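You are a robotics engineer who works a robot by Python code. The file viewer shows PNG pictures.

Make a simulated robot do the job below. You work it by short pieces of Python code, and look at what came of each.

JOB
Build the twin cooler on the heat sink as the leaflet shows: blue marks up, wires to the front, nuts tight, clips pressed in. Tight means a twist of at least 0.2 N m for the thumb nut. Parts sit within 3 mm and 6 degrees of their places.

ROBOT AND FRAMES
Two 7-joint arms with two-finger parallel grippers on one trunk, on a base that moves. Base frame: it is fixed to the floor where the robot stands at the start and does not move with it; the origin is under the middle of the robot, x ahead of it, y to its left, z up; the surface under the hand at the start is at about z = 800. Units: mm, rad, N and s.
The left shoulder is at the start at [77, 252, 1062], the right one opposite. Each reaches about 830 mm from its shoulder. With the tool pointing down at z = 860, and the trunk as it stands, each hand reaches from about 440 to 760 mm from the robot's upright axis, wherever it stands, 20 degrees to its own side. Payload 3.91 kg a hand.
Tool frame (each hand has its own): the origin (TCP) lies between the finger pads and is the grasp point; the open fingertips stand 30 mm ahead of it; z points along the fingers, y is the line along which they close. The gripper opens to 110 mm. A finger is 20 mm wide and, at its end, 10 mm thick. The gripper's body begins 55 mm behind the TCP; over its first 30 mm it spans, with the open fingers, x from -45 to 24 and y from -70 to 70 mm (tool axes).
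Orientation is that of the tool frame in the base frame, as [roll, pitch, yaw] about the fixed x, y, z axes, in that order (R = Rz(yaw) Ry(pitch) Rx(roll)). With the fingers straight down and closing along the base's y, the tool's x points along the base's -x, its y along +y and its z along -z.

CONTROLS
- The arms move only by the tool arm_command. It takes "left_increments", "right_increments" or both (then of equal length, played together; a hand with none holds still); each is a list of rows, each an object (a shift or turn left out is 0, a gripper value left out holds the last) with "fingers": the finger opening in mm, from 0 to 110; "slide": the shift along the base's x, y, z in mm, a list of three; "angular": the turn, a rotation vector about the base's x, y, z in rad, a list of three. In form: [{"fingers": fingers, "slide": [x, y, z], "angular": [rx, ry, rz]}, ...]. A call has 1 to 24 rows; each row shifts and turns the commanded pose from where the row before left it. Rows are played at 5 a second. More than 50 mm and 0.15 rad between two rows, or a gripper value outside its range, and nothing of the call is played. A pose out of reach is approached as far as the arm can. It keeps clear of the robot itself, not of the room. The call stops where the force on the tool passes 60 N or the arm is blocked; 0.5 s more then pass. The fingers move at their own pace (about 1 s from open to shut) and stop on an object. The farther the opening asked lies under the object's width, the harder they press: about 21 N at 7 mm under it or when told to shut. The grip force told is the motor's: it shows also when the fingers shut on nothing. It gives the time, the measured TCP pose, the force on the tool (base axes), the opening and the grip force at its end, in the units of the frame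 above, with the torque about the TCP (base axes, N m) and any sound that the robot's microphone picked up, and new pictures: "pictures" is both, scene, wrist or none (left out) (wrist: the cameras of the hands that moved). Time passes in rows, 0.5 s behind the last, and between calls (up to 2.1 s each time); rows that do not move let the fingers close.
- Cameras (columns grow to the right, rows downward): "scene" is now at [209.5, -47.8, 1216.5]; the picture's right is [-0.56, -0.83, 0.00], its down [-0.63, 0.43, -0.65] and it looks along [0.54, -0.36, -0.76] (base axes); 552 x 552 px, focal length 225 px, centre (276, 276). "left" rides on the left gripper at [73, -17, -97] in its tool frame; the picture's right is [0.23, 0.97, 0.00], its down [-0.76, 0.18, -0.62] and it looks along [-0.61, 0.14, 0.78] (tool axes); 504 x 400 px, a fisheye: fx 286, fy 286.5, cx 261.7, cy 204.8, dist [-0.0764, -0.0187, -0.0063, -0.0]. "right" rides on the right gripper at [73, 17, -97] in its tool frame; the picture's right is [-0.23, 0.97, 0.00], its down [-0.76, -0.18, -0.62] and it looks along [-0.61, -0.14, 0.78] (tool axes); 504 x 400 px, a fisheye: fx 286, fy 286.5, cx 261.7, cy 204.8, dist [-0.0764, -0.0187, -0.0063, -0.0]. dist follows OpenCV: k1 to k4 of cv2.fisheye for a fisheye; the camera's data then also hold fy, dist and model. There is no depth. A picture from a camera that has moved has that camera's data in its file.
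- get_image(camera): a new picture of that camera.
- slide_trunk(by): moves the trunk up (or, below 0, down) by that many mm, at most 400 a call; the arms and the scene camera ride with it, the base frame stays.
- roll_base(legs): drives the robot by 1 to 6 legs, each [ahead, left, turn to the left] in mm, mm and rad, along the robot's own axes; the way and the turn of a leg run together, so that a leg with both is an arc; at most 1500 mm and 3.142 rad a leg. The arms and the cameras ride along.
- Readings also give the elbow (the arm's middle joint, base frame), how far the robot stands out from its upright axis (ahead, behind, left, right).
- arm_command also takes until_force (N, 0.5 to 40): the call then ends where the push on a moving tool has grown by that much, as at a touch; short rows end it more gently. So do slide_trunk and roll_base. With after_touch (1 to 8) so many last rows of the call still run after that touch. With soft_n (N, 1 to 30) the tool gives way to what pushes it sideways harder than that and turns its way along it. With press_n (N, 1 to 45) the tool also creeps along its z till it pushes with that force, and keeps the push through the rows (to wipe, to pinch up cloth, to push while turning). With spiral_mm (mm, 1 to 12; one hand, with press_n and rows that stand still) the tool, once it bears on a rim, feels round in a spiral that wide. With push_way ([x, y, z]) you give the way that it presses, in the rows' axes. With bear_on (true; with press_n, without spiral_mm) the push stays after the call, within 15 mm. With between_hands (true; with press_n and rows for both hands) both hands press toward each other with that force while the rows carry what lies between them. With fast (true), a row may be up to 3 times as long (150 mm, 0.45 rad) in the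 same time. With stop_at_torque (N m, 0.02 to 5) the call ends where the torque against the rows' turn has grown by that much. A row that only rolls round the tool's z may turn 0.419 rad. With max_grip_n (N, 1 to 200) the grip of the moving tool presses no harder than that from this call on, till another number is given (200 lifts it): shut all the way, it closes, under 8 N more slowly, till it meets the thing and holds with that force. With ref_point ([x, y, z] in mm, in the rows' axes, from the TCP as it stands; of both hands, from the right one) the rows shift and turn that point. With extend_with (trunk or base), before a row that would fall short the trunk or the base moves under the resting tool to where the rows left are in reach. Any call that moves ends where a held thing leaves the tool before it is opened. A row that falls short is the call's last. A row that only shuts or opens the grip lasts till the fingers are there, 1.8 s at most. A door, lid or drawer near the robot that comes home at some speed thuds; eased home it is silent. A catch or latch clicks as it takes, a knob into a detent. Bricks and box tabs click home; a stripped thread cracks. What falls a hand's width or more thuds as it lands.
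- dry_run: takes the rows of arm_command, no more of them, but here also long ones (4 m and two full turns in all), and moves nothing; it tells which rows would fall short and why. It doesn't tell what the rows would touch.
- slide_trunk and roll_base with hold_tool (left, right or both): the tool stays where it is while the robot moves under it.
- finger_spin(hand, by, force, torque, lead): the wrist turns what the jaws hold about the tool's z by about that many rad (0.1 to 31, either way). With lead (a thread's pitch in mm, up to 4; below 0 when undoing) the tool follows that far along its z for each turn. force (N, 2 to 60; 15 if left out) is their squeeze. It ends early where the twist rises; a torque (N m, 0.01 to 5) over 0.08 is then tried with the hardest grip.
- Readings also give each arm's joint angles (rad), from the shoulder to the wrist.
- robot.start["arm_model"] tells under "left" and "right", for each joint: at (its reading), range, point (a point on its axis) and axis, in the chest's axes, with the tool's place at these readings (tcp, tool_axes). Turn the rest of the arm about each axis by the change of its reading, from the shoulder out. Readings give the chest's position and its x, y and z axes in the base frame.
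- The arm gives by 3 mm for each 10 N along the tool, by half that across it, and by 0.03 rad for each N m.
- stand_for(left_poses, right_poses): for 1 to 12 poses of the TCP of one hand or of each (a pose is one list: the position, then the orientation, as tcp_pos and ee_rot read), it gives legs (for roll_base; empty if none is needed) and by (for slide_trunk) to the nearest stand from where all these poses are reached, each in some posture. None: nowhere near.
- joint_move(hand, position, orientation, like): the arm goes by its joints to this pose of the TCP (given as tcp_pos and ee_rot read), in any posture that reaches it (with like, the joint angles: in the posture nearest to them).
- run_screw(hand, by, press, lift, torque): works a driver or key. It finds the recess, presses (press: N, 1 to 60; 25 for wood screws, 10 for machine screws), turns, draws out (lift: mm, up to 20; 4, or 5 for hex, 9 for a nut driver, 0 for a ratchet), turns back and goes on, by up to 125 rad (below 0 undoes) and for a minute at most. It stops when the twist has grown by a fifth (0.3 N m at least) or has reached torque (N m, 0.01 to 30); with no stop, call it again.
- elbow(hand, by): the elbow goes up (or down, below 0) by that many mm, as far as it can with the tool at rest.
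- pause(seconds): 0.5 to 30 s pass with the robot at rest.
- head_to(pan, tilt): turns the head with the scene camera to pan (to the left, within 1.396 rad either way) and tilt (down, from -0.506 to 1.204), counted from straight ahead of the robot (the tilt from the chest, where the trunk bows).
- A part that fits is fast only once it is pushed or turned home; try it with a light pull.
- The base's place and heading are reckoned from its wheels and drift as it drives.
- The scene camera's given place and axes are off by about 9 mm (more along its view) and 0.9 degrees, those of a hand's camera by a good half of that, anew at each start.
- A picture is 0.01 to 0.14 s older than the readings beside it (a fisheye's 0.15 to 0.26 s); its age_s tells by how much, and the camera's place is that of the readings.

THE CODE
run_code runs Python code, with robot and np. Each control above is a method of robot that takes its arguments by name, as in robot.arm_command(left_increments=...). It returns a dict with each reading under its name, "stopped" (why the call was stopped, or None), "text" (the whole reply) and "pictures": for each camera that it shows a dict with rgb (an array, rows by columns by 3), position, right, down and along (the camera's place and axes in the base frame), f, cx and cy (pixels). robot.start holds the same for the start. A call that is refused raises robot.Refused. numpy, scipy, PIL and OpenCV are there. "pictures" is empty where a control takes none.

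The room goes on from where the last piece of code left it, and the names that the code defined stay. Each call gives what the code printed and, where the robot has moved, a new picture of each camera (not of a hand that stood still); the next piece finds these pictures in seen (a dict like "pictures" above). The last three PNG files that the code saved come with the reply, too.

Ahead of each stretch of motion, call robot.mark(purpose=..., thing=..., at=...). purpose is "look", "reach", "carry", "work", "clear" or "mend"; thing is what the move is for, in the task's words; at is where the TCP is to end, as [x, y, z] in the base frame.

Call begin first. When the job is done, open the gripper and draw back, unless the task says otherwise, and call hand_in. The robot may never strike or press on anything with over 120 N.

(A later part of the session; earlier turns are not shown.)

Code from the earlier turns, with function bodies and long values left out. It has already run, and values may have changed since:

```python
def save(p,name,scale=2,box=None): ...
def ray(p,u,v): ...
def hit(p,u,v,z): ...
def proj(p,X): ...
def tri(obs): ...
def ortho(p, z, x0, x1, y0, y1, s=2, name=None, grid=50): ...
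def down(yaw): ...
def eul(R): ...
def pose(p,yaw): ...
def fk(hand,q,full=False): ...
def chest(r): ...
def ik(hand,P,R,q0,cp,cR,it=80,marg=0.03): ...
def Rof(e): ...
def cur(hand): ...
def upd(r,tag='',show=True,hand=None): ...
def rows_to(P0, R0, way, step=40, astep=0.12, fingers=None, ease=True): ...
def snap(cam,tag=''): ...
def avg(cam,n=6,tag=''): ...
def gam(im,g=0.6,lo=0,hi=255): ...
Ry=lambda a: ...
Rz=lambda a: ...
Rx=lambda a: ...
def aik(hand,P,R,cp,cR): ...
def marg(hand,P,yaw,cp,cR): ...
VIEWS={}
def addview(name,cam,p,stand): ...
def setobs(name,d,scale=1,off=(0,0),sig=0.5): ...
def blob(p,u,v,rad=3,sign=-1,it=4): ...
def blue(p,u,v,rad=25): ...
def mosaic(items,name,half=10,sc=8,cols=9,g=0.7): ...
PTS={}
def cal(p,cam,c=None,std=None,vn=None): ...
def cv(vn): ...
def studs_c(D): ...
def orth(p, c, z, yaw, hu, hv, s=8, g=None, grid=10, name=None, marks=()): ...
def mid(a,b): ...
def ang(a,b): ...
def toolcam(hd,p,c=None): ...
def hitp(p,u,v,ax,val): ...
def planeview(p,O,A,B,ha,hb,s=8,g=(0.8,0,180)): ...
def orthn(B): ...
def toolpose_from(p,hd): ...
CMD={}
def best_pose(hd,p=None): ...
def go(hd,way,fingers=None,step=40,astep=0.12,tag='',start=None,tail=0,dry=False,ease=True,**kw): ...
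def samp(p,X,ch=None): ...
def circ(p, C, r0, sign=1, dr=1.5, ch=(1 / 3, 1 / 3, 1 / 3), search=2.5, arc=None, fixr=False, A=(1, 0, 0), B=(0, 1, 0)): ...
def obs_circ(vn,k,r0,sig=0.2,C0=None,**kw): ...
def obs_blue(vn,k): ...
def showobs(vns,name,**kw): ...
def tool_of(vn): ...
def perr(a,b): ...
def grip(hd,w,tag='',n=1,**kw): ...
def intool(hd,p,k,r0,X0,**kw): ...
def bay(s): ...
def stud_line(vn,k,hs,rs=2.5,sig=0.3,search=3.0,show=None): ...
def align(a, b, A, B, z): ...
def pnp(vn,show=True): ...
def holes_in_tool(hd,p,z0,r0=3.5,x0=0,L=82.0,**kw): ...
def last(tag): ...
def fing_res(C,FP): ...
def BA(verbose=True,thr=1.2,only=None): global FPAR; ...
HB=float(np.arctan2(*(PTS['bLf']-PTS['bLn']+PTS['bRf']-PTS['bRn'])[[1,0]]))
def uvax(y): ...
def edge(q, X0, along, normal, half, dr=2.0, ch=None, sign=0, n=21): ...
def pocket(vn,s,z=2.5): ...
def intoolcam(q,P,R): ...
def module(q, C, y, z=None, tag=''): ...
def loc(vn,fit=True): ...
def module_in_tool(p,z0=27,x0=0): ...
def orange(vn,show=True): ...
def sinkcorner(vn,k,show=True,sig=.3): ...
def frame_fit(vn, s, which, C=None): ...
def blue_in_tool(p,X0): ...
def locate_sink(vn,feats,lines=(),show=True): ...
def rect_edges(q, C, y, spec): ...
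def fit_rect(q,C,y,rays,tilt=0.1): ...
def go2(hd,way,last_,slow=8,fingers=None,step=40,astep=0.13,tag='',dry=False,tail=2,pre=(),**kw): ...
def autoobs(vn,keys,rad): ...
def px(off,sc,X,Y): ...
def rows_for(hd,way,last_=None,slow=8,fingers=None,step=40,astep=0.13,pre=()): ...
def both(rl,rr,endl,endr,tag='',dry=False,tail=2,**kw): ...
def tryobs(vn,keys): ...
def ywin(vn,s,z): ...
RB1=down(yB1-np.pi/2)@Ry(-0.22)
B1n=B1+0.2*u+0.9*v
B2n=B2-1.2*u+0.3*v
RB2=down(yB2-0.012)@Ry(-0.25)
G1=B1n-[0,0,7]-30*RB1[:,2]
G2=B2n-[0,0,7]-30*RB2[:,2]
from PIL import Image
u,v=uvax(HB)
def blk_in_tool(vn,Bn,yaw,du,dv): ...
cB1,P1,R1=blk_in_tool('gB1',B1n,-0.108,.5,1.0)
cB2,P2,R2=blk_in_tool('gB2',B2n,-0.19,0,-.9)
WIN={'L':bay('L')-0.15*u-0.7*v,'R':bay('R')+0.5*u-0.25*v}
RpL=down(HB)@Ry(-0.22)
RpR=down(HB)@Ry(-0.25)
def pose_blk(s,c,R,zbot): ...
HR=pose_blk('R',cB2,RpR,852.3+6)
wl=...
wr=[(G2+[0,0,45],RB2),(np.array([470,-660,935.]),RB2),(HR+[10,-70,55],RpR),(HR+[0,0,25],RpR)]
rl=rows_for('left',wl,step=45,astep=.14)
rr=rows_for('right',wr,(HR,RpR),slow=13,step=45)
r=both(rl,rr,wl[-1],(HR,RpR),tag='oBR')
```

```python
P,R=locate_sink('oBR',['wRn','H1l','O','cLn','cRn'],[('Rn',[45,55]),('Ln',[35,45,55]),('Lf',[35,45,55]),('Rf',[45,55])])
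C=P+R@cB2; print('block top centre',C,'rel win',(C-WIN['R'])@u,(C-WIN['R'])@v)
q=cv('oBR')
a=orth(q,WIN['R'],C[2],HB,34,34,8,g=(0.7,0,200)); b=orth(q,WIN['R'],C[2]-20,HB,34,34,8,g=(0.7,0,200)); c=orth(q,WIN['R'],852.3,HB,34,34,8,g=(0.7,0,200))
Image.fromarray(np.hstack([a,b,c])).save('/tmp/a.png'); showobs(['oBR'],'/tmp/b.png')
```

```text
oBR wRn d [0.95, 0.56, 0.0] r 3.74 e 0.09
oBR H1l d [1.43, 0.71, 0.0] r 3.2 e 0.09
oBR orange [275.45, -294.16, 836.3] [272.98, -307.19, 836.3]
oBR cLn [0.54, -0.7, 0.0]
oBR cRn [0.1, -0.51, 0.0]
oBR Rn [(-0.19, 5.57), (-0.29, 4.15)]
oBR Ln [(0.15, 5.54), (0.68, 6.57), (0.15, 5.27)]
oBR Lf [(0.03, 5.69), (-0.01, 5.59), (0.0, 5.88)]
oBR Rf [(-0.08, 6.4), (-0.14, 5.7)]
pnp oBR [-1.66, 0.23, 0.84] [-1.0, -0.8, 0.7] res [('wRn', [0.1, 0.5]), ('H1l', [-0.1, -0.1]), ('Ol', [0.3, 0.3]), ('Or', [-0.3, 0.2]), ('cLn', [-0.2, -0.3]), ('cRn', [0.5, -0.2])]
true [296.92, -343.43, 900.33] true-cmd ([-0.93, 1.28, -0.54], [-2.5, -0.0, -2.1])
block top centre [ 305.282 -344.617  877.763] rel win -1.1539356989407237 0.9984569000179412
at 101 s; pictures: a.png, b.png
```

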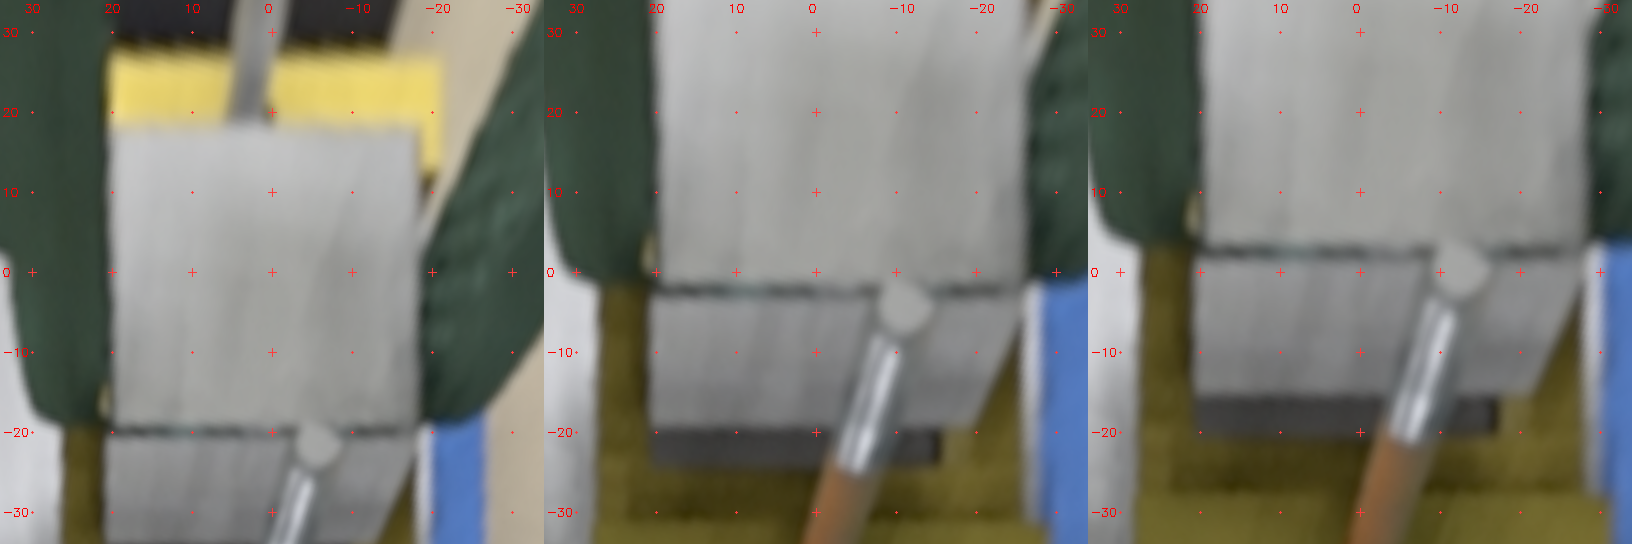

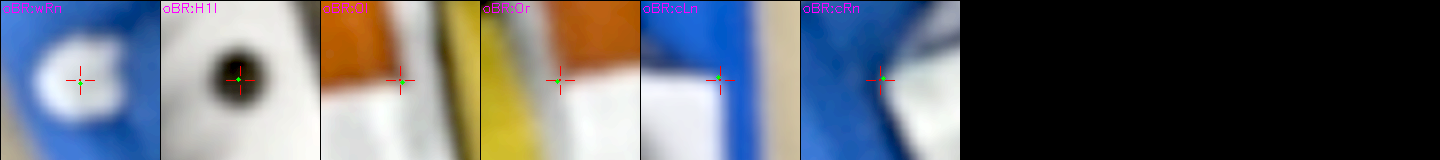

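```python
d=1.0*u-0.95*v
CMD['right']=(P,RpR)
robot.mark(purpose='carry',thing='metal block',at=[float(x) for x in P+d+[0,0,-17]])
rows=[{'slide':[float(d[0]),float(d[1]),-1.5],'angular':[0.002,0,0.002]},{'slide':[0,0,-3]},{'slide':[0,0,-4]},{'slide':[0,0,-4]},{'slide':[0,0,-3]},{'slide':[0,0,-2.5]},{},{}]
r=upd(robot.arm_command(right_increments=rows,until_force=4),'dBR',hand='right'); CMD['right']=None
addview('dBR','right',avg('right',6,'dBR'),1)
P,R=locate_sink('dBR',['wRn','H1l','O','cLn','cRn'],[('Ln',[35,45,55]),('Lf',[35,45,55]),('Rf',[45,55])])
C=P+R@cB2; print('block top centre',C,'rel win',(C-WIN['R'])@u,(C-WIN['R'])@v)
q=cv('dBR')
a=orth(q,WIN['R'],C[2],HB,34,34,8,g=(0.7,0,200)); c=orth(q,WIN['R'],852.3,HB,34,34,8,g=(0.7,0,200))
Image.fromarray(np.hstack([a,c])).save('/tmp/a.png')
```

```text
dBR right t 102.5 pos [298.0, -343.8, 895.8] rot [-3.14, 0.25, 2.937] F [0.0, 1.0, -0.2] T [0.02, -0.05, 0.0] w 39.4 gf 20.7 q [2.135, 0.131, -1.524, 1.977, 1.351, -1.682, 1.841]
STOPPED stopped in row 4 (right hand): the force on the tool changed by as much as was asked; the commanded pose now lies on the row's line, as far along as the tool got
  | right joints allow a turn about the tool's z of: [1.222, -4.887]
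  | stopped in row 4 (right hand): the force on the tool changed by as much as was asked; the commanded pose now lies on the row's line, as far along as the tool got
dBR wRn d [0.07, 2.35, 0.0] r 3.72 e 0.09
dBR H1l d [0.37, 2.63, 0.0] r 3.2 e 0.1
dBR orange [275.63, -293.55, 836.3] [272.86, -306.59, 836.3]
dBR cLn [0.44, 0.25, 0.0]
dBR cRn [0.11, -0.31, 0.0]
dBR Ln [(0.21, 5.5), (0.22, 5.53), (-0.05, 6.0)]
dBR Lf [(0.06, 5.63), (0.01, 5.65), (0.04, 5.63)]
dBR Rf [(-0.19, 6.29), (-0.24, 5.71)]
pnp dBR [-0.47, -1.7, 0.68] [-1.2, -0.5, 0.0] res [('wRn', [0.1, 0.2]), ('H1l', [-0.2, -0.0]), ('Ol', [0.2, 0.1]), ('Or', [-0.3, 0.4]), ('cLn', [-0.1, -0.2]), ('cRn', [0.4, -0.2])]
true [298.6, -345.46, 896.06] true-cmd None
block top centre [ 306.944 -346.618  873.477] rel win 0.8754574476651663 -0.6282122493996363
at 103 s; pictures: scene, right, a.png
```

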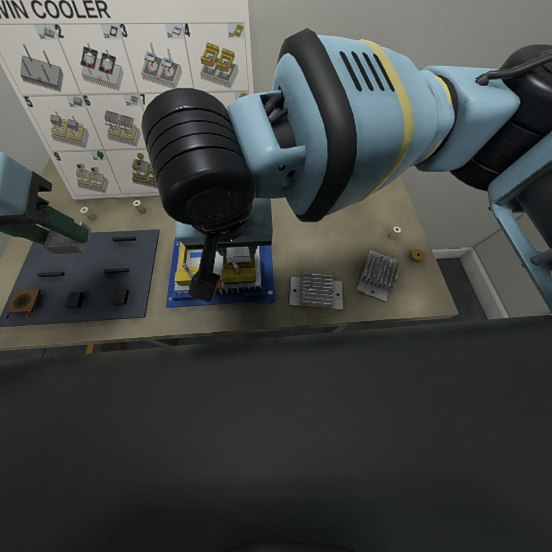

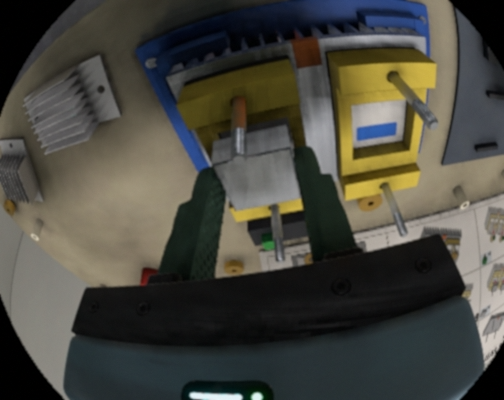

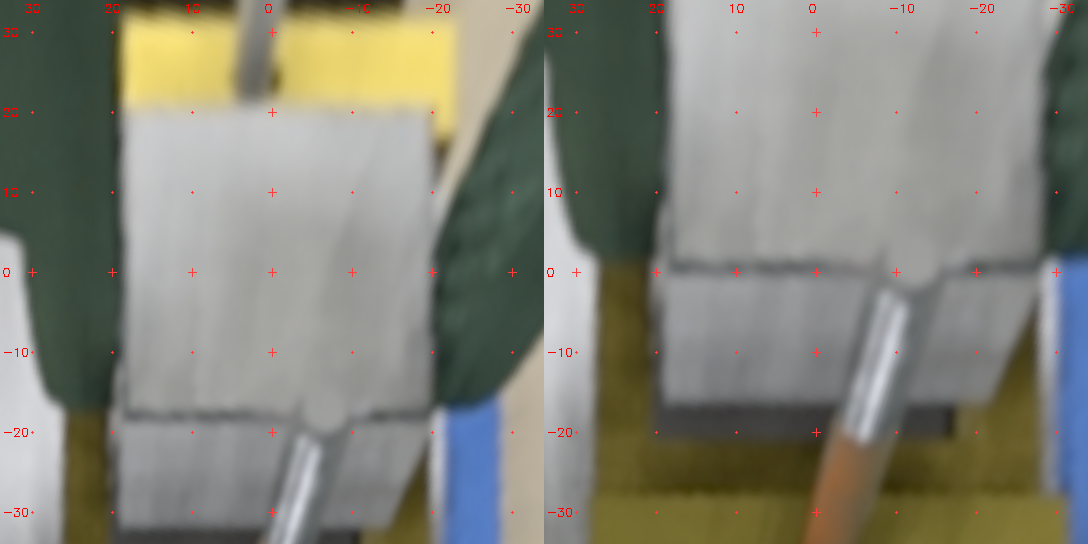

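```python
d=-0.85*u+0.6*v
rows=[{'slide':[float(d[0]),float(d[1]),0]},{'slide':[0,0,-2]},{'slide':[0,0,-3.5]},{'slide':[0,0,-3.5]},{'slide':[0,0,-2.5]},{'slide':[0,0,-2]},{},{}]
r=upd(robot.arm_command(right_increments=rows,until_force=5),'dBR2',hand='right'); CMD['right']=None
addview('dBR2','right',avg('right',6,'dBR2'),1)
P,R=locate_sink('dBR2',['wRn','H1l','O','cLn','cRn'],[('Ln',[35,45,55]),('Lf',[35,45,55]),('Rf',[45,55])])
C=P+R@cB2; print('block top centre',C,'rel win',(C-WIN['R'])@u,(C-WIN['R'])@v)
q=cv('dBR2')
a=orth(q,WIN['R'],C[2],HB,34,34,8,g=(0.7,0,200)); c=orth(q,WIN['R'],852.3,HB,34,34,8,g=(0.7,0,200))
Image.fromarray(np.hstack([a,c])).save('/tmp/a.png')
```

```text
dBR2 right t 103.9 pos [296.8, -345.9, 896.6] rot [3.141, 0.254, 2.938] F [0.3, 0.0, -0.5] T [0.0, -0.01, 0.01] w 39.4 gf 21.3 q [2.133, 0.129, -1.525, 1.984, 1.346, -1.686, 1.85]
STOPPED stopped in row 4 (right hand): the force on the tool changed by as much as was asked; the commanded pose now lies on the row's line, as far along as the tool got
  | right joints allow a turn about the tool's z of: [1.222, -4.887]
  | stopped in row 4 (right hand): the force on the tool changed by as much as was asked; the commanded pose now lies on the row's line, as far along as the tool got
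dBR2 wRn d [-0.34, 0.19, 0.0] r 3.82 e 0.09
dBR2 H1l d [-0.08, 0.31, 0.0] r 3.23 e 0.1
dBR2 orange [275.76, -293.73, 836.3] [273.07, -306.85, 836.3]
dBR2 cLn [0.66, -0.1, 0.0]
dBR2 cRn [0.19, -0.5, 0.0]
dBR2 Ln [(0.27, 5.51), (0.32, 5.51), (0.05, 5.95)]
dBR2 Lf [(0.12, 5.63), (0.06, 5.7), (0.14, 5.61)]
dBR2 Rf [(-0.04, 6.25), (-0.11, 5.71)]
pnp dBR2 [-0.17, 0.27, 0.21] [-1.3, -0.6, 1.2] res [('wRn', [0.0, 0.4]), ('H1l', [-0.1, 0.0]), ('Ol', [0.1, 0.2]), ('Or', [-0.4, 0.3]), ('cLn', [-0.1, -0.2]), ('cRn', [0.4, -0.3])]
true [296.93, -344.96, 895.63] true-cmd None
block top centre [ 305.418 -346.128  873.107] rel win -0.7177076023164494 -0.45485587068222827
at 104 s; pictures: scene, a.png
```

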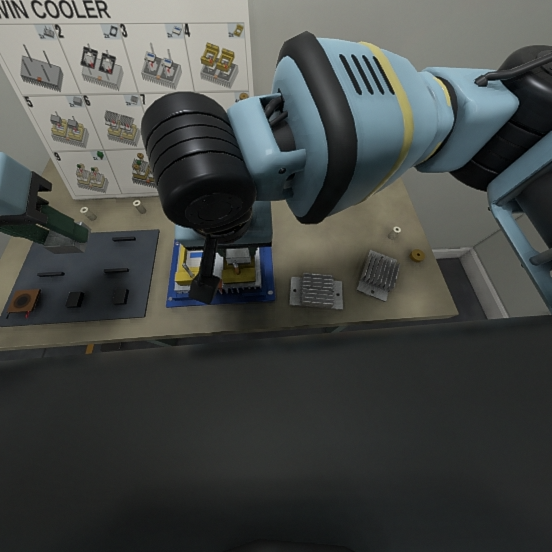

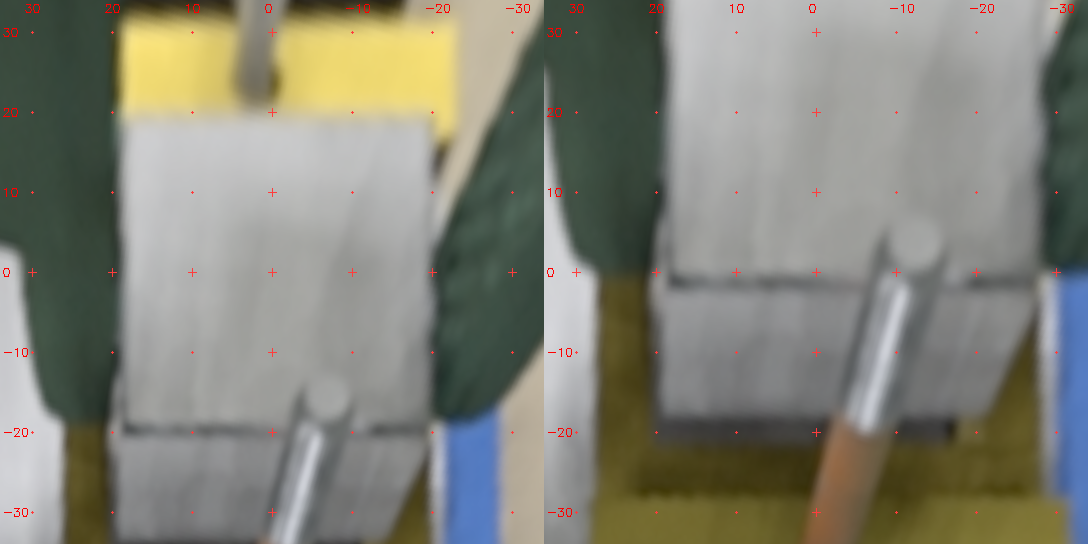

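```python
def blk_edges(vn,c0,zb,yaw,ztops=(18,19,20)):
    q=cv(vn); a,b=uvax(yaw); c=np.array([c0[0],c0[1],0.])
    e=edge(q,c-18.5*a+[0,0,zb],b,a,12,2.5); print(vn,'bottom near',round(-18.5+e[0],2),round(e[1],3))
    for h in ztops:
        o={}
        for k,(a_,b_,n,t) in {'n':(-19.5,0,a,b),'f':(20.5,0,a,b),'l':(0,19.5,b,a),'r':(0,-20,b,a)}.items():
            x=edge(q,c+a_*a+b_*b+[0,0,zb+h],t,n,12,2.8); o[k]=(round(float(a_+b_+x[0]),2),round(float(x[1]),3))
        print(h,o,'size',round(o['f'][0]-o['n'][0],2),round(o['l'][0]-o['r'][0],2))
blk_edges('dBR2',WIN['R'],C[2]-20,HB); ywin('dBR2','R',852.3); ywin('dBR2','L',852.3)
blk_edges('gB2',B2n,801.3,-0.202)
q=cv('dBR2'); print((q['position']-WIN['R'])@u,(q['position']-WIN['R'])@v,q['position'][2])
a=orth(q,WIN['R']-20*u,C[2]-20,HB,22,30,14,g=(0.7,0,160),grid=5); b=orth(cv('gB2'),np.r_[B2n[:2],0]-20*u,801.3,HB,22,30,14,g=(0.7,0,200),grid=5)
Image.fromarray(np.hstack([a,b])).save('/tmp/a.png')
```

```text
dBR2 bottom near -18.68 0.01
18 {'n': (-17.21, -0.008), 'f': (22.37, 0.0), 'l': (18.63, 0.003), 'r': (-20.75, -0.013)} size 39.58 39.38
19 {'n': (-18.22, 0.02), 'f': (21.2, 0.002), 'l': (18.66, 0.005), 'r': (-20.31, -0.009)} size 39.42 38.97
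20 {'n': (-19.01, 0.006), 'f': (19.93, -0.0), 'l': (18.68, 0.007), 'r': (-19.84, -0.002)} size 38.94 38.52
dBR2 R 852.3 {'n': (-18.72, 0.02), 'f': (18.91, 0.001), 'l': (19.49, 0.013), 'r': (-19.15, 0.01)}
dBR2 L 852.3 {'n': (-20.67, 0.001), 'f': (20.44, 0.0), 'l': (20.04, 0.0), 'r': (-21.28, 0.005)}
gB2 bottom near -17.49 0.013
18 {'n': (-17.8, 0.008), 'f': (22.22, -0.001), 'l': (18.52, -0.015), 'r': (-21.34, -0.022)} size 40.02 39.86
19 {'n': (-18.67, 0.008), 'f': (20.95, -0.0), 'l': (18.51, -0.014), 'r': (-20.96, -0.019)} size 39.62 39.47
20 {'n': (-19.54, 0.004), 'f': (19.68, -0.001), 'l': (18.51, -0.014), 'r': (-20.53, -0.026)} size 39.22 39.04
-108.60710038762403 19.474825677183308 973.3281150053778
at 104 s; pictures: a.png
```

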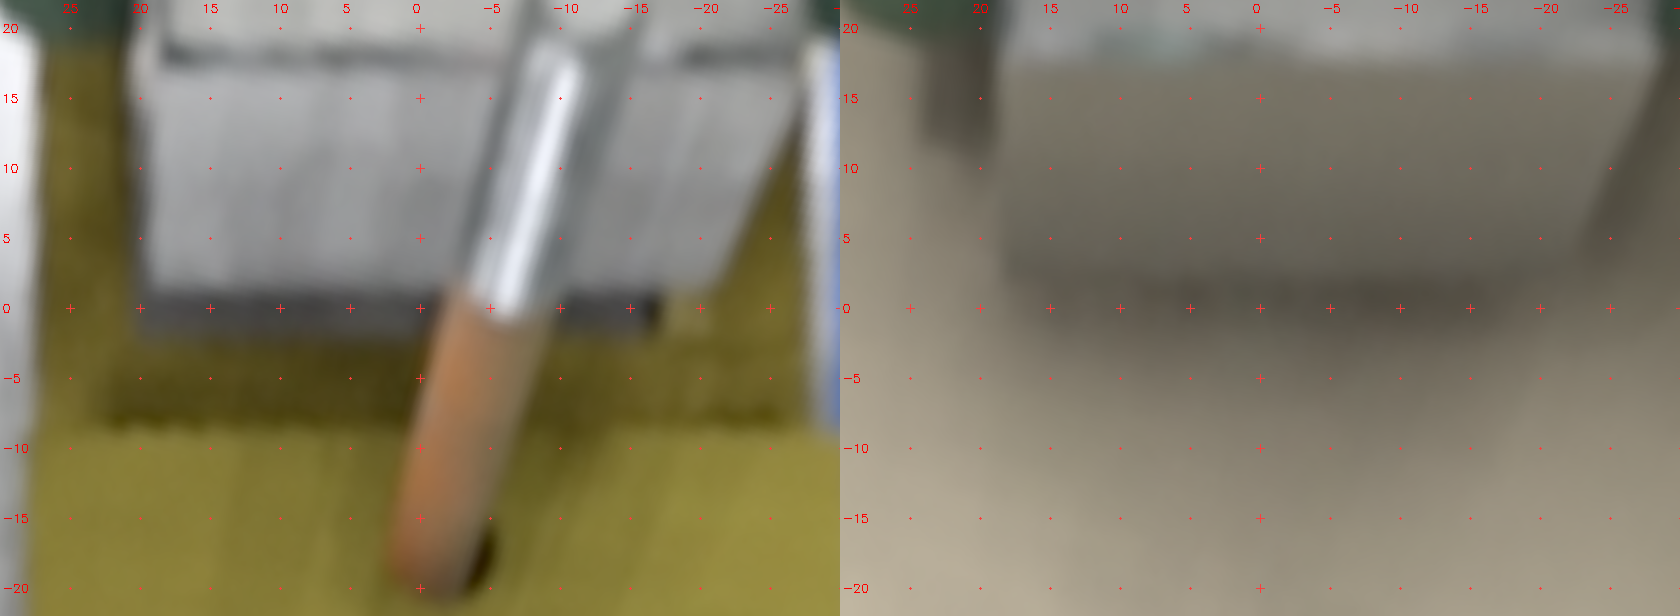

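```python
def blk_in_tool(vn,Bn,yaw,du,dv,z=819.5):
    P,R=tool_of(vn); a,b=uvax(yaw); C=np.array([Bn[0],Bn[1],z])+du*a+dv*b
    return R.T@(C-P),P,R
cB2n=blk_in_tool('gB2',B2n,-0.202,2.0,-1.35)[0]
d=-2.0*u+0.8*v
rows=[{'slide':[float(d[0]),float(d[1]),0]},{},{'slide':[0,0,-2]},{'slide':[0,0,-3.5]},{'slide':[0,0,-3.5]},{'slide':[0,0,-2.5]},{'slide':[0,0,-1.5]},{},{}]
r=upd(robot.arm_command(right_increments=rows,until_force=5),'dBR3',hand='right'); CMD['right']=None
addview('dBR3','right',avg('right',6,'dBR3'),1)
P,R=locate_sink('dBR3',['wRn','H1l','O','cLn','cRn'],[('Ln',[35,45,55]),('Lf',[35,45,55]),('Rf',[45,55])])
C=P+R@cB2n; print('block top centre',C,'rel win',(C-WIN['R'])@u,(C-WIN['R'])@v)
q=cv('dBR3')
a=orth(q,WIN['R'],C[2],HB,34,34,8,g=(0.7,0,200)); c=orth(q,WIN['R'],852.3,HB,34,34,8,g=(0.7,0,200))
Image.fromarray(np.hstack([a,c])).save('/tmp/a.png')
```

```text
dBR3 right t 105.8 pos [295.4, -343.8, 884.3] rot [3.141, 0.248, 2.942] F [-0.1, -0.6, 2.7] T [0.0, 0.05, 0.03] w 39.4 gf 21.2 q [2.114, 0.127, -1.541, 1.988, 1.325, -1.676, 1.852]
  | right joints allow a turn about the tool's z of: [1.222, -4.887]
dBR3 wRn d [-0.18, 1.25, 0.0] r 3.59 e 0.1
dBR3 H1l d [0.23, 2.01, 0.0] r 3.11 e 0.08
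dBR3 orange [275.4, -293.66, 836.3] [272.95, -306.74, 836.3]
dBR3 cLn [0.28, -0.26, 0.0]
dBR3 cRn [0.13, -0.13, 0.0]
dBR3 Ln [(0.12, 5.52), (0.2, 5.6), (-0.05, 5.95)]
dBR3 Lf [(-0.1, 5.71), (0.22, 6.15), (-0.06, 5.43)]
dBR3 Rf [(-0.34, 5.98), (-0.2, 5.71)]
pnp dBR3 [-0.55, -0.33, 1.73] [-0.4, -0.8, -0.1] res [('wRn', [0.3, 0.2]), ('H1l', [-0.2, 0.0]), ('Ol', [0.2, 0.3]), ('Or', [-0.4, 0.1]), ('cLn', [0.0, -0.3]), ('cRn', [0.2, -0.2])]
true [294.34, -343.82, 884.65] true-cmd None
block top centre [ 304.576 -345.744  860.278] rel win -1.619171118402407 -0.24759308135971267
at 106 s; pictures: scene, right, a.png
```

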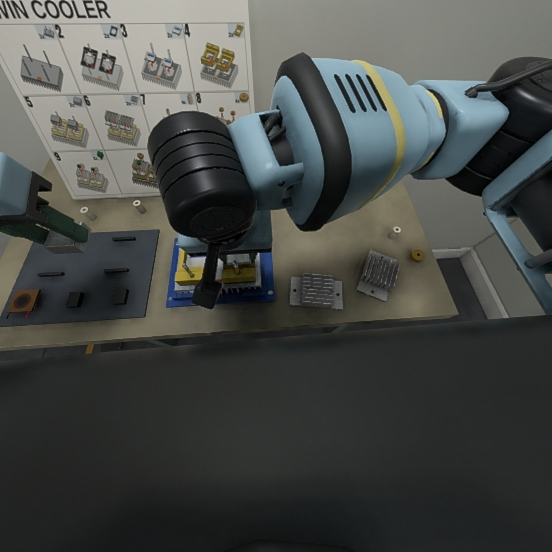

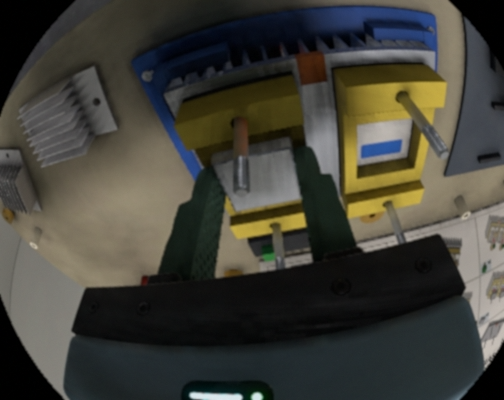

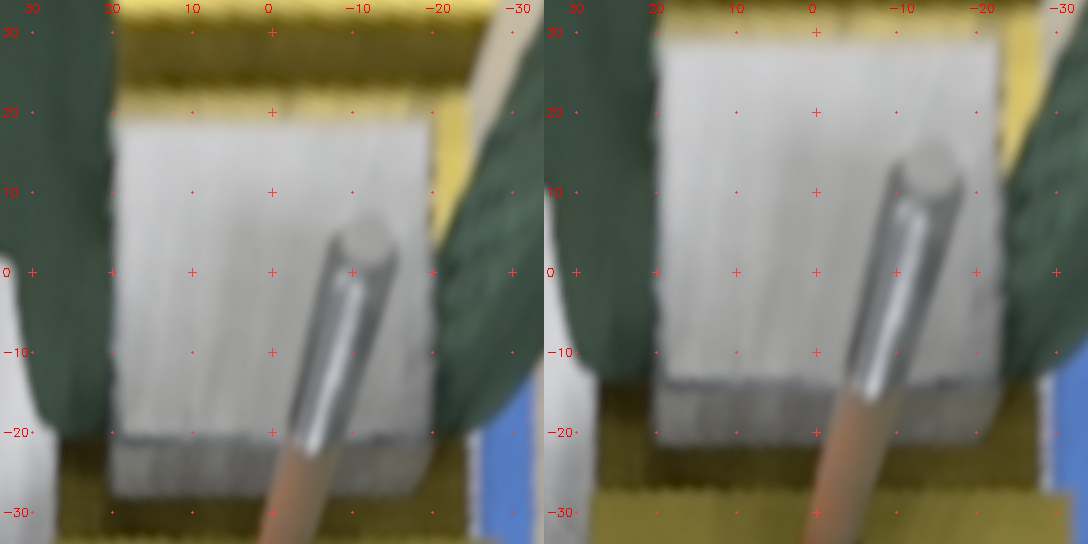

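```python
ps=avg('scene',8,'sD'); addview('sD','scene',ps,1)
save(ps,'/tmp/a.png',8,(280,240,410,320))
save(VIEWS['oBR']['p'],'/tmp/b.png',8,(0,40,140,220))
H1c=mid('H1l','H1r'); H2c=mid('H2n','H2f'); yH1=np.arctan2(*(PTS['H1l']-PTS['H1r'])[1::-1]); yH2=np.arctan2(*(PTS['H2f']-PTS['H2n'])[1::-1]); print(H1c,H2c,yH1,yH2)
for vn,V in VIEWS.items():
    if V['cam']=='scene': continue
    q=cv(vn); print(vn,V['cam'],q['position'].round(0),proj(q,H1c).round(0),round(np.linalg.norm(q['position']-H1c)),proj(q,H2c).round(0),round(np.linalg.norm(q['position']-H2c)))
```

```text
[ 214.329 -470.119  804.306] [ 218.086 -600.774  804.3  ] 1.2063723599188902 -0.7020186745989252
l0 left [ 292.  -87. 1162.] [58.  1.] 530 [31. 25.] 630
r0 right [ 164. -344. 1246.] [189.  72.] 462 [124. 100.] 514
l1 left [ 361.  212. 1098.] [-10000. -10000.] 757 [-10000. -10000.] 876
lA left [ 295. -161. 1098.] [47. 23.] 435 [13. 57.] 535
rA right [  -4. -667. 1245.] [411. 104.] 529 [350. 127.] 498
hF1 left [ 326. -125.  965.] [-10000. -10000.] 396 [-10000. -10000.] 513
gF1 left [ 325. -124.  929.] [-10000. -10000.] 384 [-10000. -10000.] 504
oR left [ 239. -351. 1024.] [120.  12.] 251 [34. 57.] 333
dR left [ 237. -350. 1000.] [106.  17.] 231 [22. 68.] 319
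dR2 left [ 237. -351.  955.] [75. 23.] 193 [ 2. 85.] 292
uR left [ 238. -350. 1034.] [123.  14.] 261 [37. 57.] 341
hF2 left [352.  -9. 960.] [-10000. -10000.] 506 [-10000. -10000.] 626
oL left [ 253. -275. 1023.] [62. 28.] 295 [10. 72.] 394
dL left [ 255. -277.  955.] [27. 43.] 248 [-9. 94.] 359
uL left [ 255. -278. 1031.] [69. 22.] 300 [15. 65.] 396
hM1 left [ 233. -126.  951.] [-16. 114.] 374 [-23. 137.] 497
oPR left [ 239. -350.  970.] [87. 20.] 206 [ 8. 78.] 302
dPR left [ 236. -349.  958.] [77. 24.] 197 [ 3. 84.] 295
uPR left [ 235. -349. 1033.] [124.  15.] 259 [37. 59.] 340
oPL left [ 254. -275.  965.] [31. 42.] 256 [-7. 91.] 365
dPL left [ 253. -277.  958.] [27. 45.] 250 [-9. 96.] 361
uPL left [ 252. -276. 1038.] [69. 26.] 306 [15. 68.] 401
hY1 right [ 281. -538. 1036.] [352. -23.] 250 [193. -39.] 248
lB left [ 501.   98. 1031.] [ 72. 254.] 676 [ 86. 278.] 787
rF right [ 167. -767. 1048.] [417. 222.] 387 [357. 168.] 300
hY2 right [ 318. -749.  968.] [472. 238.] 340 [464. 147.] 243
oYL right [ 249. -235. 1040.] [ 55. 123.] 335 [ 21. 174.] 436
dYL right [ 250. -236.  976.] [ 25. 152.] 293 [  2. 203.] 404
uYL right [ 249. -237. 1048.] [ 60. 121.] 339 [ 24. 173.] 439
oYR right [ 234. -311. 1043.] [101.  95.] 288 [ 44. 158.] 376
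dYR right [ 235. -311. 1019.] [ 91. 102.] 268 [ 36. 166.] 361
dYR2 right [ 235. -311.  975.] [ 64. 121.] 234 [ 17. 188.] 337
uYR right [ 235. -312. 1049.] [105.  92.] 292 [ 46. 155.] 379
lB2 left [ 501.   98. 1031.] [ 72. 254.] 676 [ 86. 278.] 788
hB1 left [592. 107. 941.] [ 78. 295.] 703 [100. 312.] 812
hB2 right [ 450. -723.  946.] [-10000. -10000.] 374 [-10000. -10000.] 298
gB1 left [592. 108. 915.] [ 76. 305.] 700 [ 97. 321.] 809
gB2 right [ 446. -724.  922.] [-10000. -10000.] 363 [-10000. -10000.] 285
oBR right [ 204. -303.  978.] [ 65. 104.] 241 [ 20. 170.] 345
dBR right [ 206. -306.  974.] [ 63. 104.] 237 [ 18. 172.] 341
dBR2 right [ 204. -305.  973.] [ 63. 106.] 237 [ 18. 173.] 341
dBR3 right [ 201. -304.  963.] [ 58. 116.] 230 [ 16. 181.] 337
at 106 s; pictures: a.png, b.png
```

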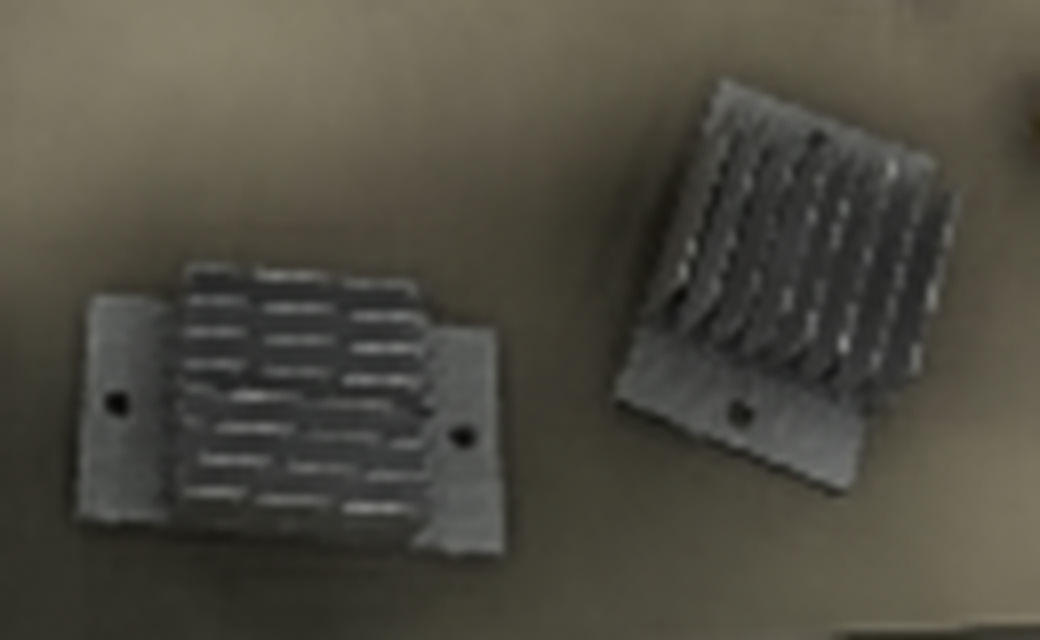

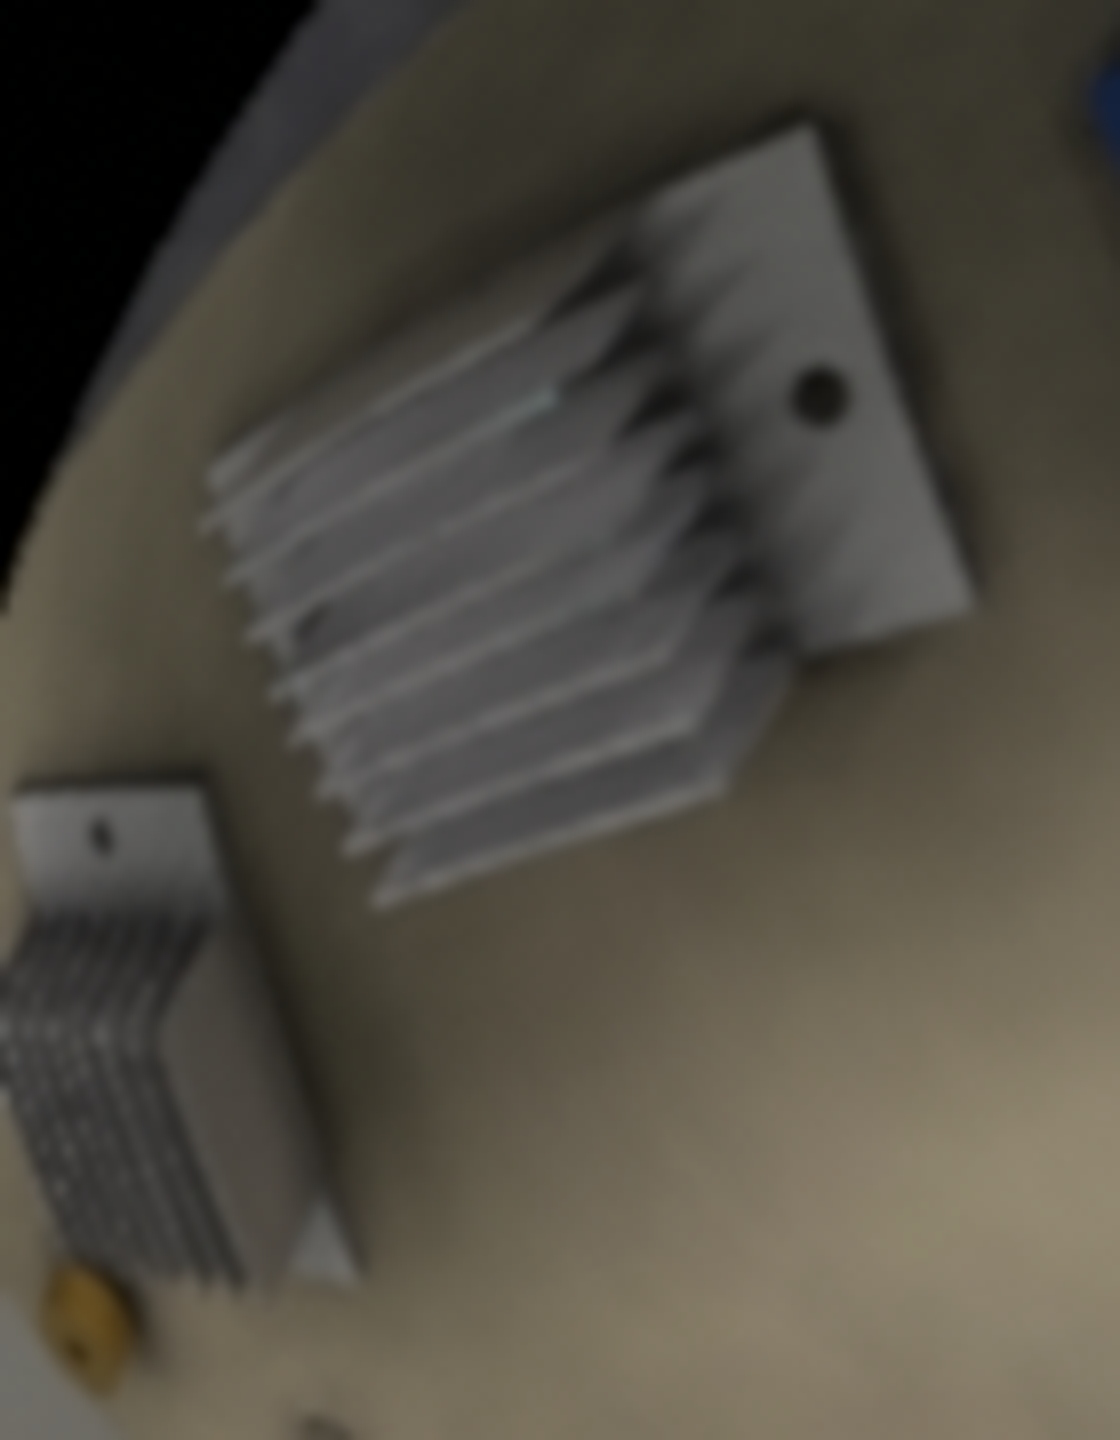

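```python
ims=[]
for vn in ['oBR','oYR','rF']:
    ims.append(np.hstack([orth(cv(vn),H1c,z,yH1,56,40,4,g=(0.7,10,150)) for z in [804.3,824,828,832,836]]))
Image.fromarray(np.vstack(ims)).save('/tmp/a.png')
```

```text
at 106 s; pictures: a.png
```

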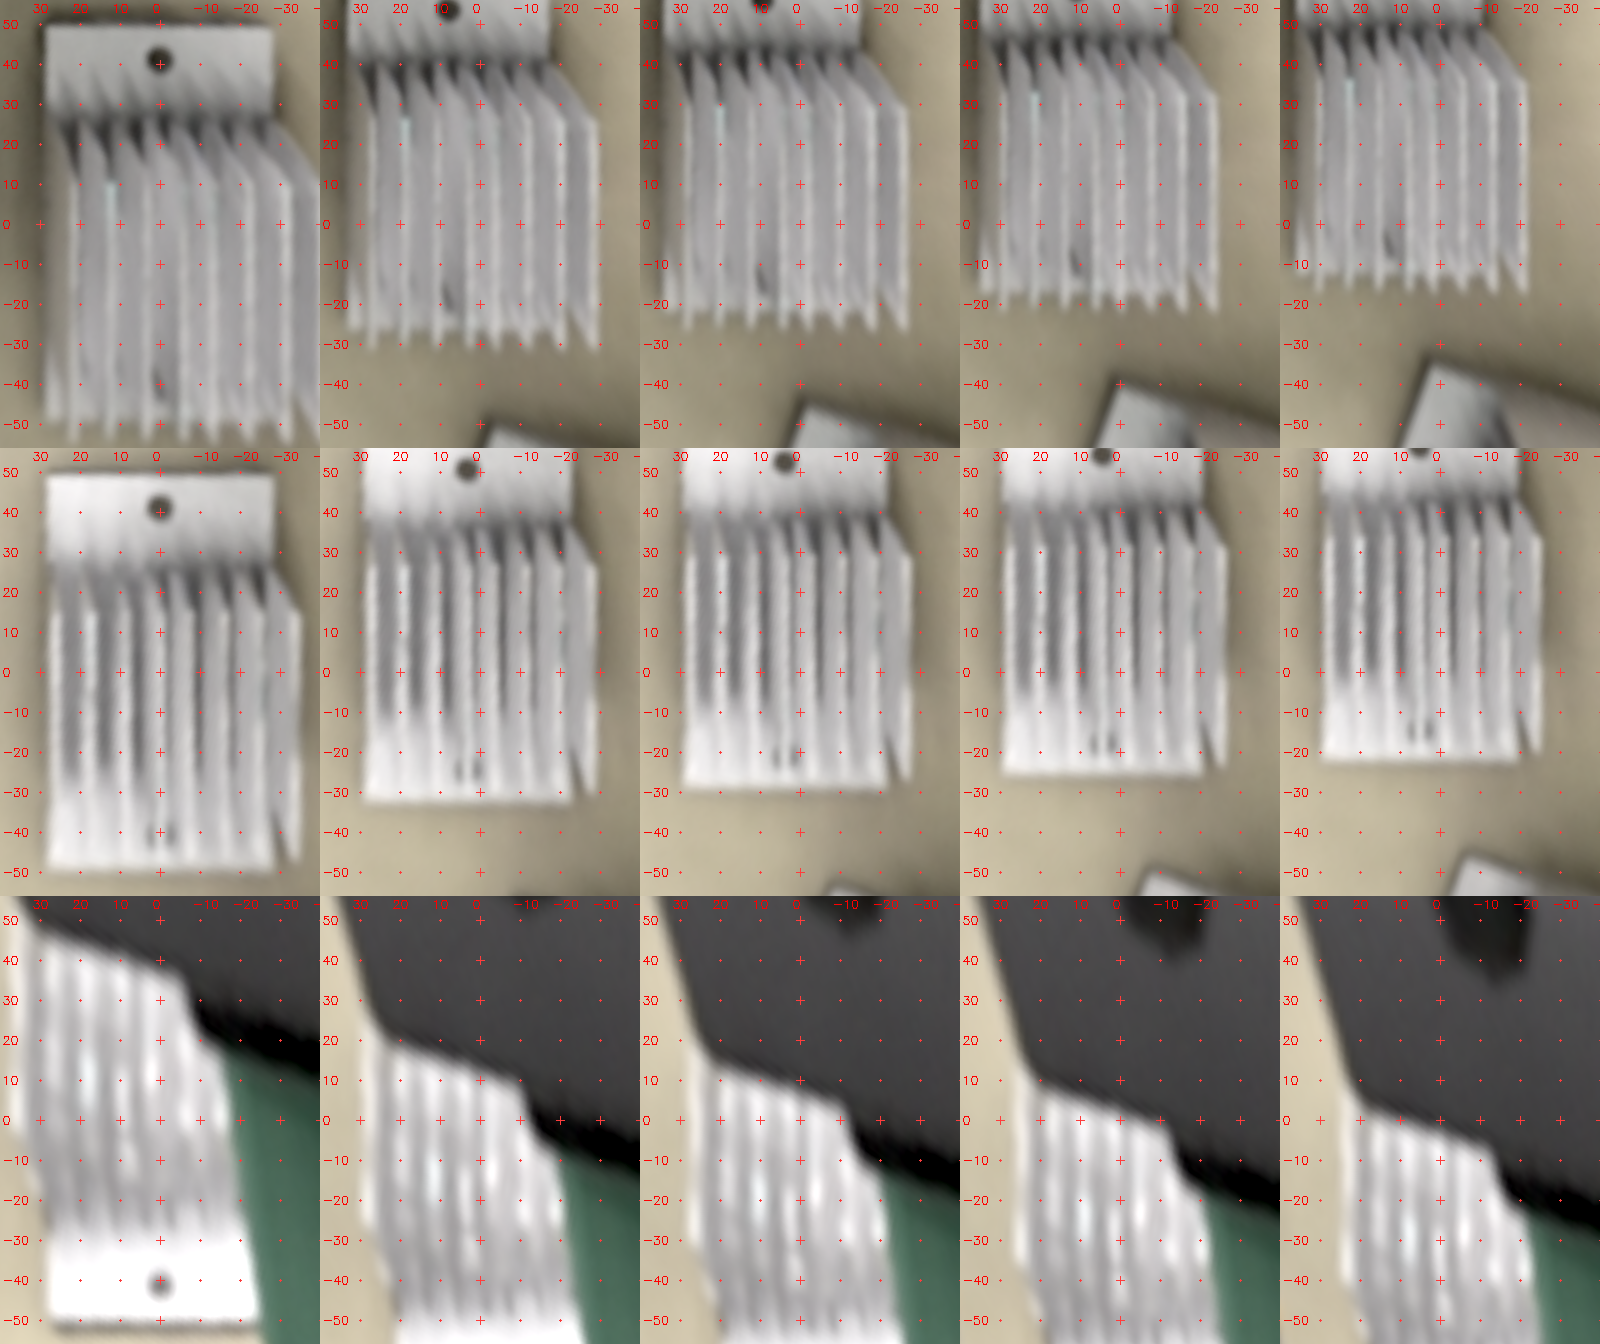

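```python
yB1=-0.108-np.pi/2
blk_edges('gB1',B1n,801.3,yB1)
addview('wBL','left',avg('left',6,'wBL'),1)
# the same in the present picture, re-posed into the grasp pose
q=toolcam('left',VIEWS['wBL']['p']); Pg,Rg=tool_of('gB1'); q2=dict(q); q2['position']=Pg+Rg@q['position']
for k in ['right','down','along']: q2[k]=Rg@q[k]
_cv=cv
def blk_edges_q(q,c0,zb,yaw,ztops=(18,19)):
    a,b=uvax(yaw); c=np.array([c0[0],c0[1],0.])
    e=edge(q,c-19.5*a+[0,0,zb],b,a,12,2.5); print('bottom near',round(-19.5+e[0],2),round(e[1],3))
    for h in ztops:
        o={}
        for k,(a_,b_,n,t) in {'n':(-19.5,0,a,b),'f':(20.5,0,a,b),'l':(0,20,b,a),'r':(0,-20,b,a)}.items():
            x=edge(q,c+a_*a+b_*b+[0,0,zb+h],t,n,12,2.8); o[k]=(round(float(a_+b_+x[0]),2),round(float(x[1]),3))
        print(h,o,'size',round(o['f'][0]-o['n'][0],2),round(o['l'][0]-o['r'][0],2))
blk_edges_q(q2,B1n,801.3,yB1)
Image.fromarray(np.hstack([orth(q2,B1n,z,yB1,30,30,8,g=(0.7,0,220)) for z in (801.3,819.4)])).save('/tmp/a.png')
print(perr((Pg,Rg),(G1,RB1)))
```

```text
gB1 bottom near -19.12 0.004
18 {'n': (-18.06, -0.021), 'f': (20.53, 0.006), 'l': (19.81, 0.007), 'r': (-18.53, -0.017)} size 38.59 38.34
19 {'n': (-18.85, -0.025), 'f': (19.36, 0.005), 'l': (19.41, 0.012), 'r': (-18.55, -0.017)} size 38.21 37.96
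20 {'n': (-19.59, -0.023), 'f': (18.33, 0.004), 'l': (19.03, 0.011), 'r': (-18.57, -0.019)} size 37.92 37.6
bottom near -19.2 -0.001
18 {'n': (-18.86, -0.019), 'f': (20.46, 0.01), 'l': (20.24, 0.007), 'r': (-18.41, -0.022)} size 39.32 38.65
19 {'n': (-19.62, -0.02), 'f': (19.29, 0.009), 'l': (19.86, 0.007), 'r': (-18.43, -0.028)} size 38.91 38.29
([0.74, -0.01, -0.79], [-2.1, -5.8, -0.1])
at 106 s; pictures: a.png
```

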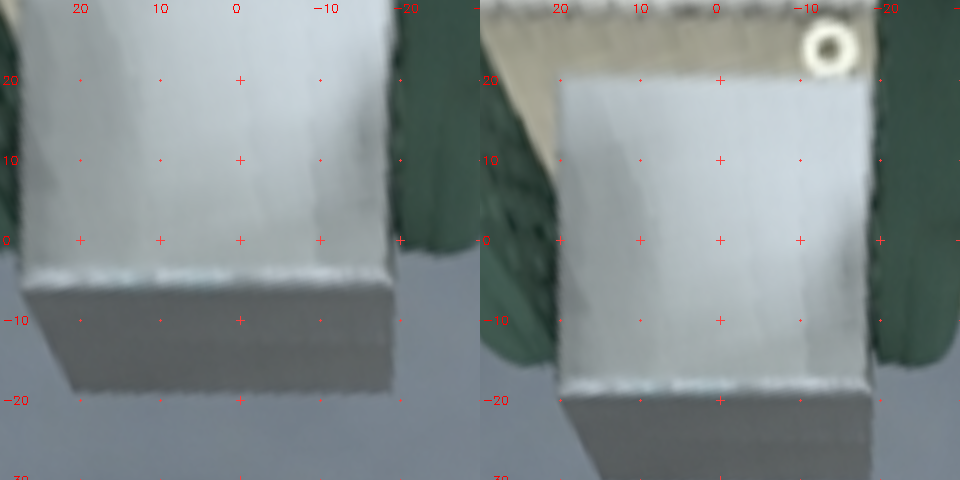

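```python
cB1n=blk_in_tool('gB1',B1n,yB1,0.85,1.0,819.4)[0]; print(cB1n)
def pose_blk(s,c,R,zbot):
    C=WIN[s].copy(); C[2]=zbot+18.1; return C-R@c
HL=pose_blk('L',cB1n,RpL,852.3+5)
P,R=tool_of('dBR3'); CMD['right']=(P+[0,0,-0.8],RpR)
RH1=down(yH1); hH1=np.r_[H1c[:2],866.]
wr=[(P+[0,0,30],RpR),(np.array([255,-425,925.]),down(0.15)@Ry(-.15)),(hH1+[5,5,35],down(yH1-0.2))]
rr=rows_for('right',wr,(hH1,RH1),slow=18,step=45,astep=.14,pre=[{'fingers':49.}])
for i,row in enumerate(rr[3:]): row['fingers']=72.
wl=[(HL+[10,60,50],RpL),(HL+[0,0,22],RpL)]
rl=rows_for('left',wl,(HL,RpL),slow=8,step=35,pre=[{} for _ in range(6)])
print(len(rl),len(rr),HL)
both(rl,rr,(HL,RpL),(hH1,RH1),dry=True)
```

```text
[-2.148  0.126 24.463]
15 14 [ 313.412 -270.112  898.804]
17 every row is in reach
at 106 s; pictures: scene
```

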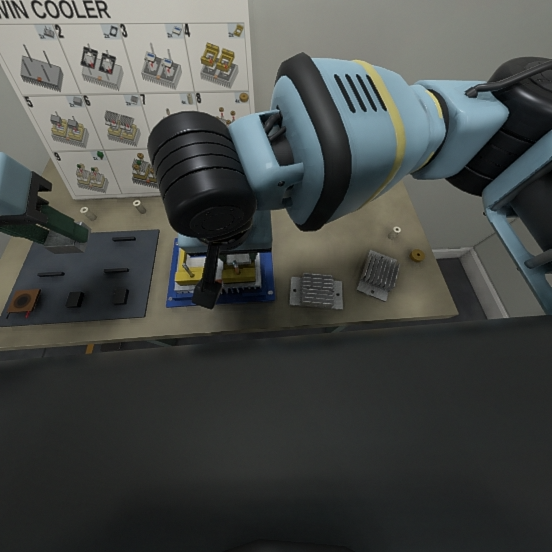

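```python
wr=[(P+[0,-3,42],RpR),(np.array([270,-425,940.]),down(0.1)@Ry(-.17)),(hH1+[5,5,35],down(yH1-0.2))]
rr=rows_for('right',wr,(hH1,RH1),slow=18,step=45,astep=.14,pre=[{'fingers':49.}])
for i,row in enumerate(rr[3:]): row['fingers']=72.
robot.mark(purpose='reach',thing='fin sink (right hand), while the left carries its metal block',at=[float(x) for x in hH1])
r=both(rl,rr,(HL,RpL),(hH1,RH1),tag='oBL',tail=3)
addview('oBL','left',avg('left',6,'oBL'),1); addview('hH1','right',avg('right',6,'hH1'),1)
P,R=locate_sink('oBL',['wLn','wRn','O','cLn','cRn'],[('Ln',[45,55]),('Rn',[35,45,55]),('Rf',[35,45,55]),('Lf',[45,55])])
C=P+R@cB1n; print('block top centre',C,'rel win',(C-WIN['L'])@u,(C-WIN['L'])@v)
q=cv('oBL')
Image.fromarray(np.hstack([orth(q,WIN['L'],z,HB,34,34,8,g=(0.7,0,200)) for z in (C[2],C[2]-18.1,852.3)])).save('/tmp/a.png')
q=cv('hH1')
Image.fromarray(np.hstack([orth(q,H1c,z,yH1,60,45,6,g=(0.7,0,200)) for z in (804.3,826.3)])).save('/tmp/b.png')
```

```text
oBL left t 109.8 pos [312.7, -269.3, 896.8] rot [3.136, 0.222, 2.941] F [0.4, 0.4, -1.3] T [0.03, 0.03, -0.03] w 39.5 gf 20.9 q [2.096, 0.623, -1.475, 2.304, 1.379, -1.672, 1.653]
oBL right t 109.8 pos [215.5, -469.7, 863.8] rot [3.139, 0.0, -1.931] F [0.1, 0.6, -0.5] T [0.0, 0.03, 0.0] w 72.5 gf 0.1 q [1.997, 0.574, -1.484, 2.332, 1.501, -1.658, 0.347]
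  | left joints allow a turn about the tool's z of: [4.712, -1.396]
  | right joints allow a turn about the tool's z of: [2.618, -3.316]
left err ([-0.71, 0.81, -2.0], [4.9, -3.1, 2.7])
right err ([1.17, 0.42, -2.2], [0.9, 2.4, 4.2])
oBL wLn d [0.21, 0.62, 0.0] r 4.02 e 0.1
oBL wRn d [-0.12, -0.47, 0.0] r 3.3 e 0.11
oBL orange [275.74, -293.58, 836.3] [273.04, -306.77, 836.3]
oBL cLn [0.32, 0.42, 0.0]
oBL cRn [0.33, 0.26, 0.0]
oBL Ln [(-0.03, 6.12), (-0.3, 5.64)]
oBL Rn [(-0.07, 5.6), (0.11, 5.16), (-0.07, 5.76)]
oBL Rf [(-0.32, 6.02), (-0.31, 5.84), (-0.23, 5.64)]
oBL Lf [(-0.11, 5.71), (-0.06, 5.6)]
pnp oBL [-0.07, -0.58, -1.01] [1.0, -0.0, -0.2] res [('wLn', [0.2, 0.2]), ('wRn', [0.1, 0.3]), ('Ol', [0.4, -0.1]), ('Or', [0.0, -0.1]), ('cLn', [-0.3, -0.3]), ('cRn', [-0.2, -0.0])]
true [311.96, -268.95, 897.4] true-cmd ([-1.45, 1.16, -1.4], [5.0, -3.3, 0.8])
block top centre [ 319.349 -270.2    874.014] rel win -1.6006100954700484 0.9802434930713131
at 110 s; pictures: scene, right, left, a.png, b.png
```

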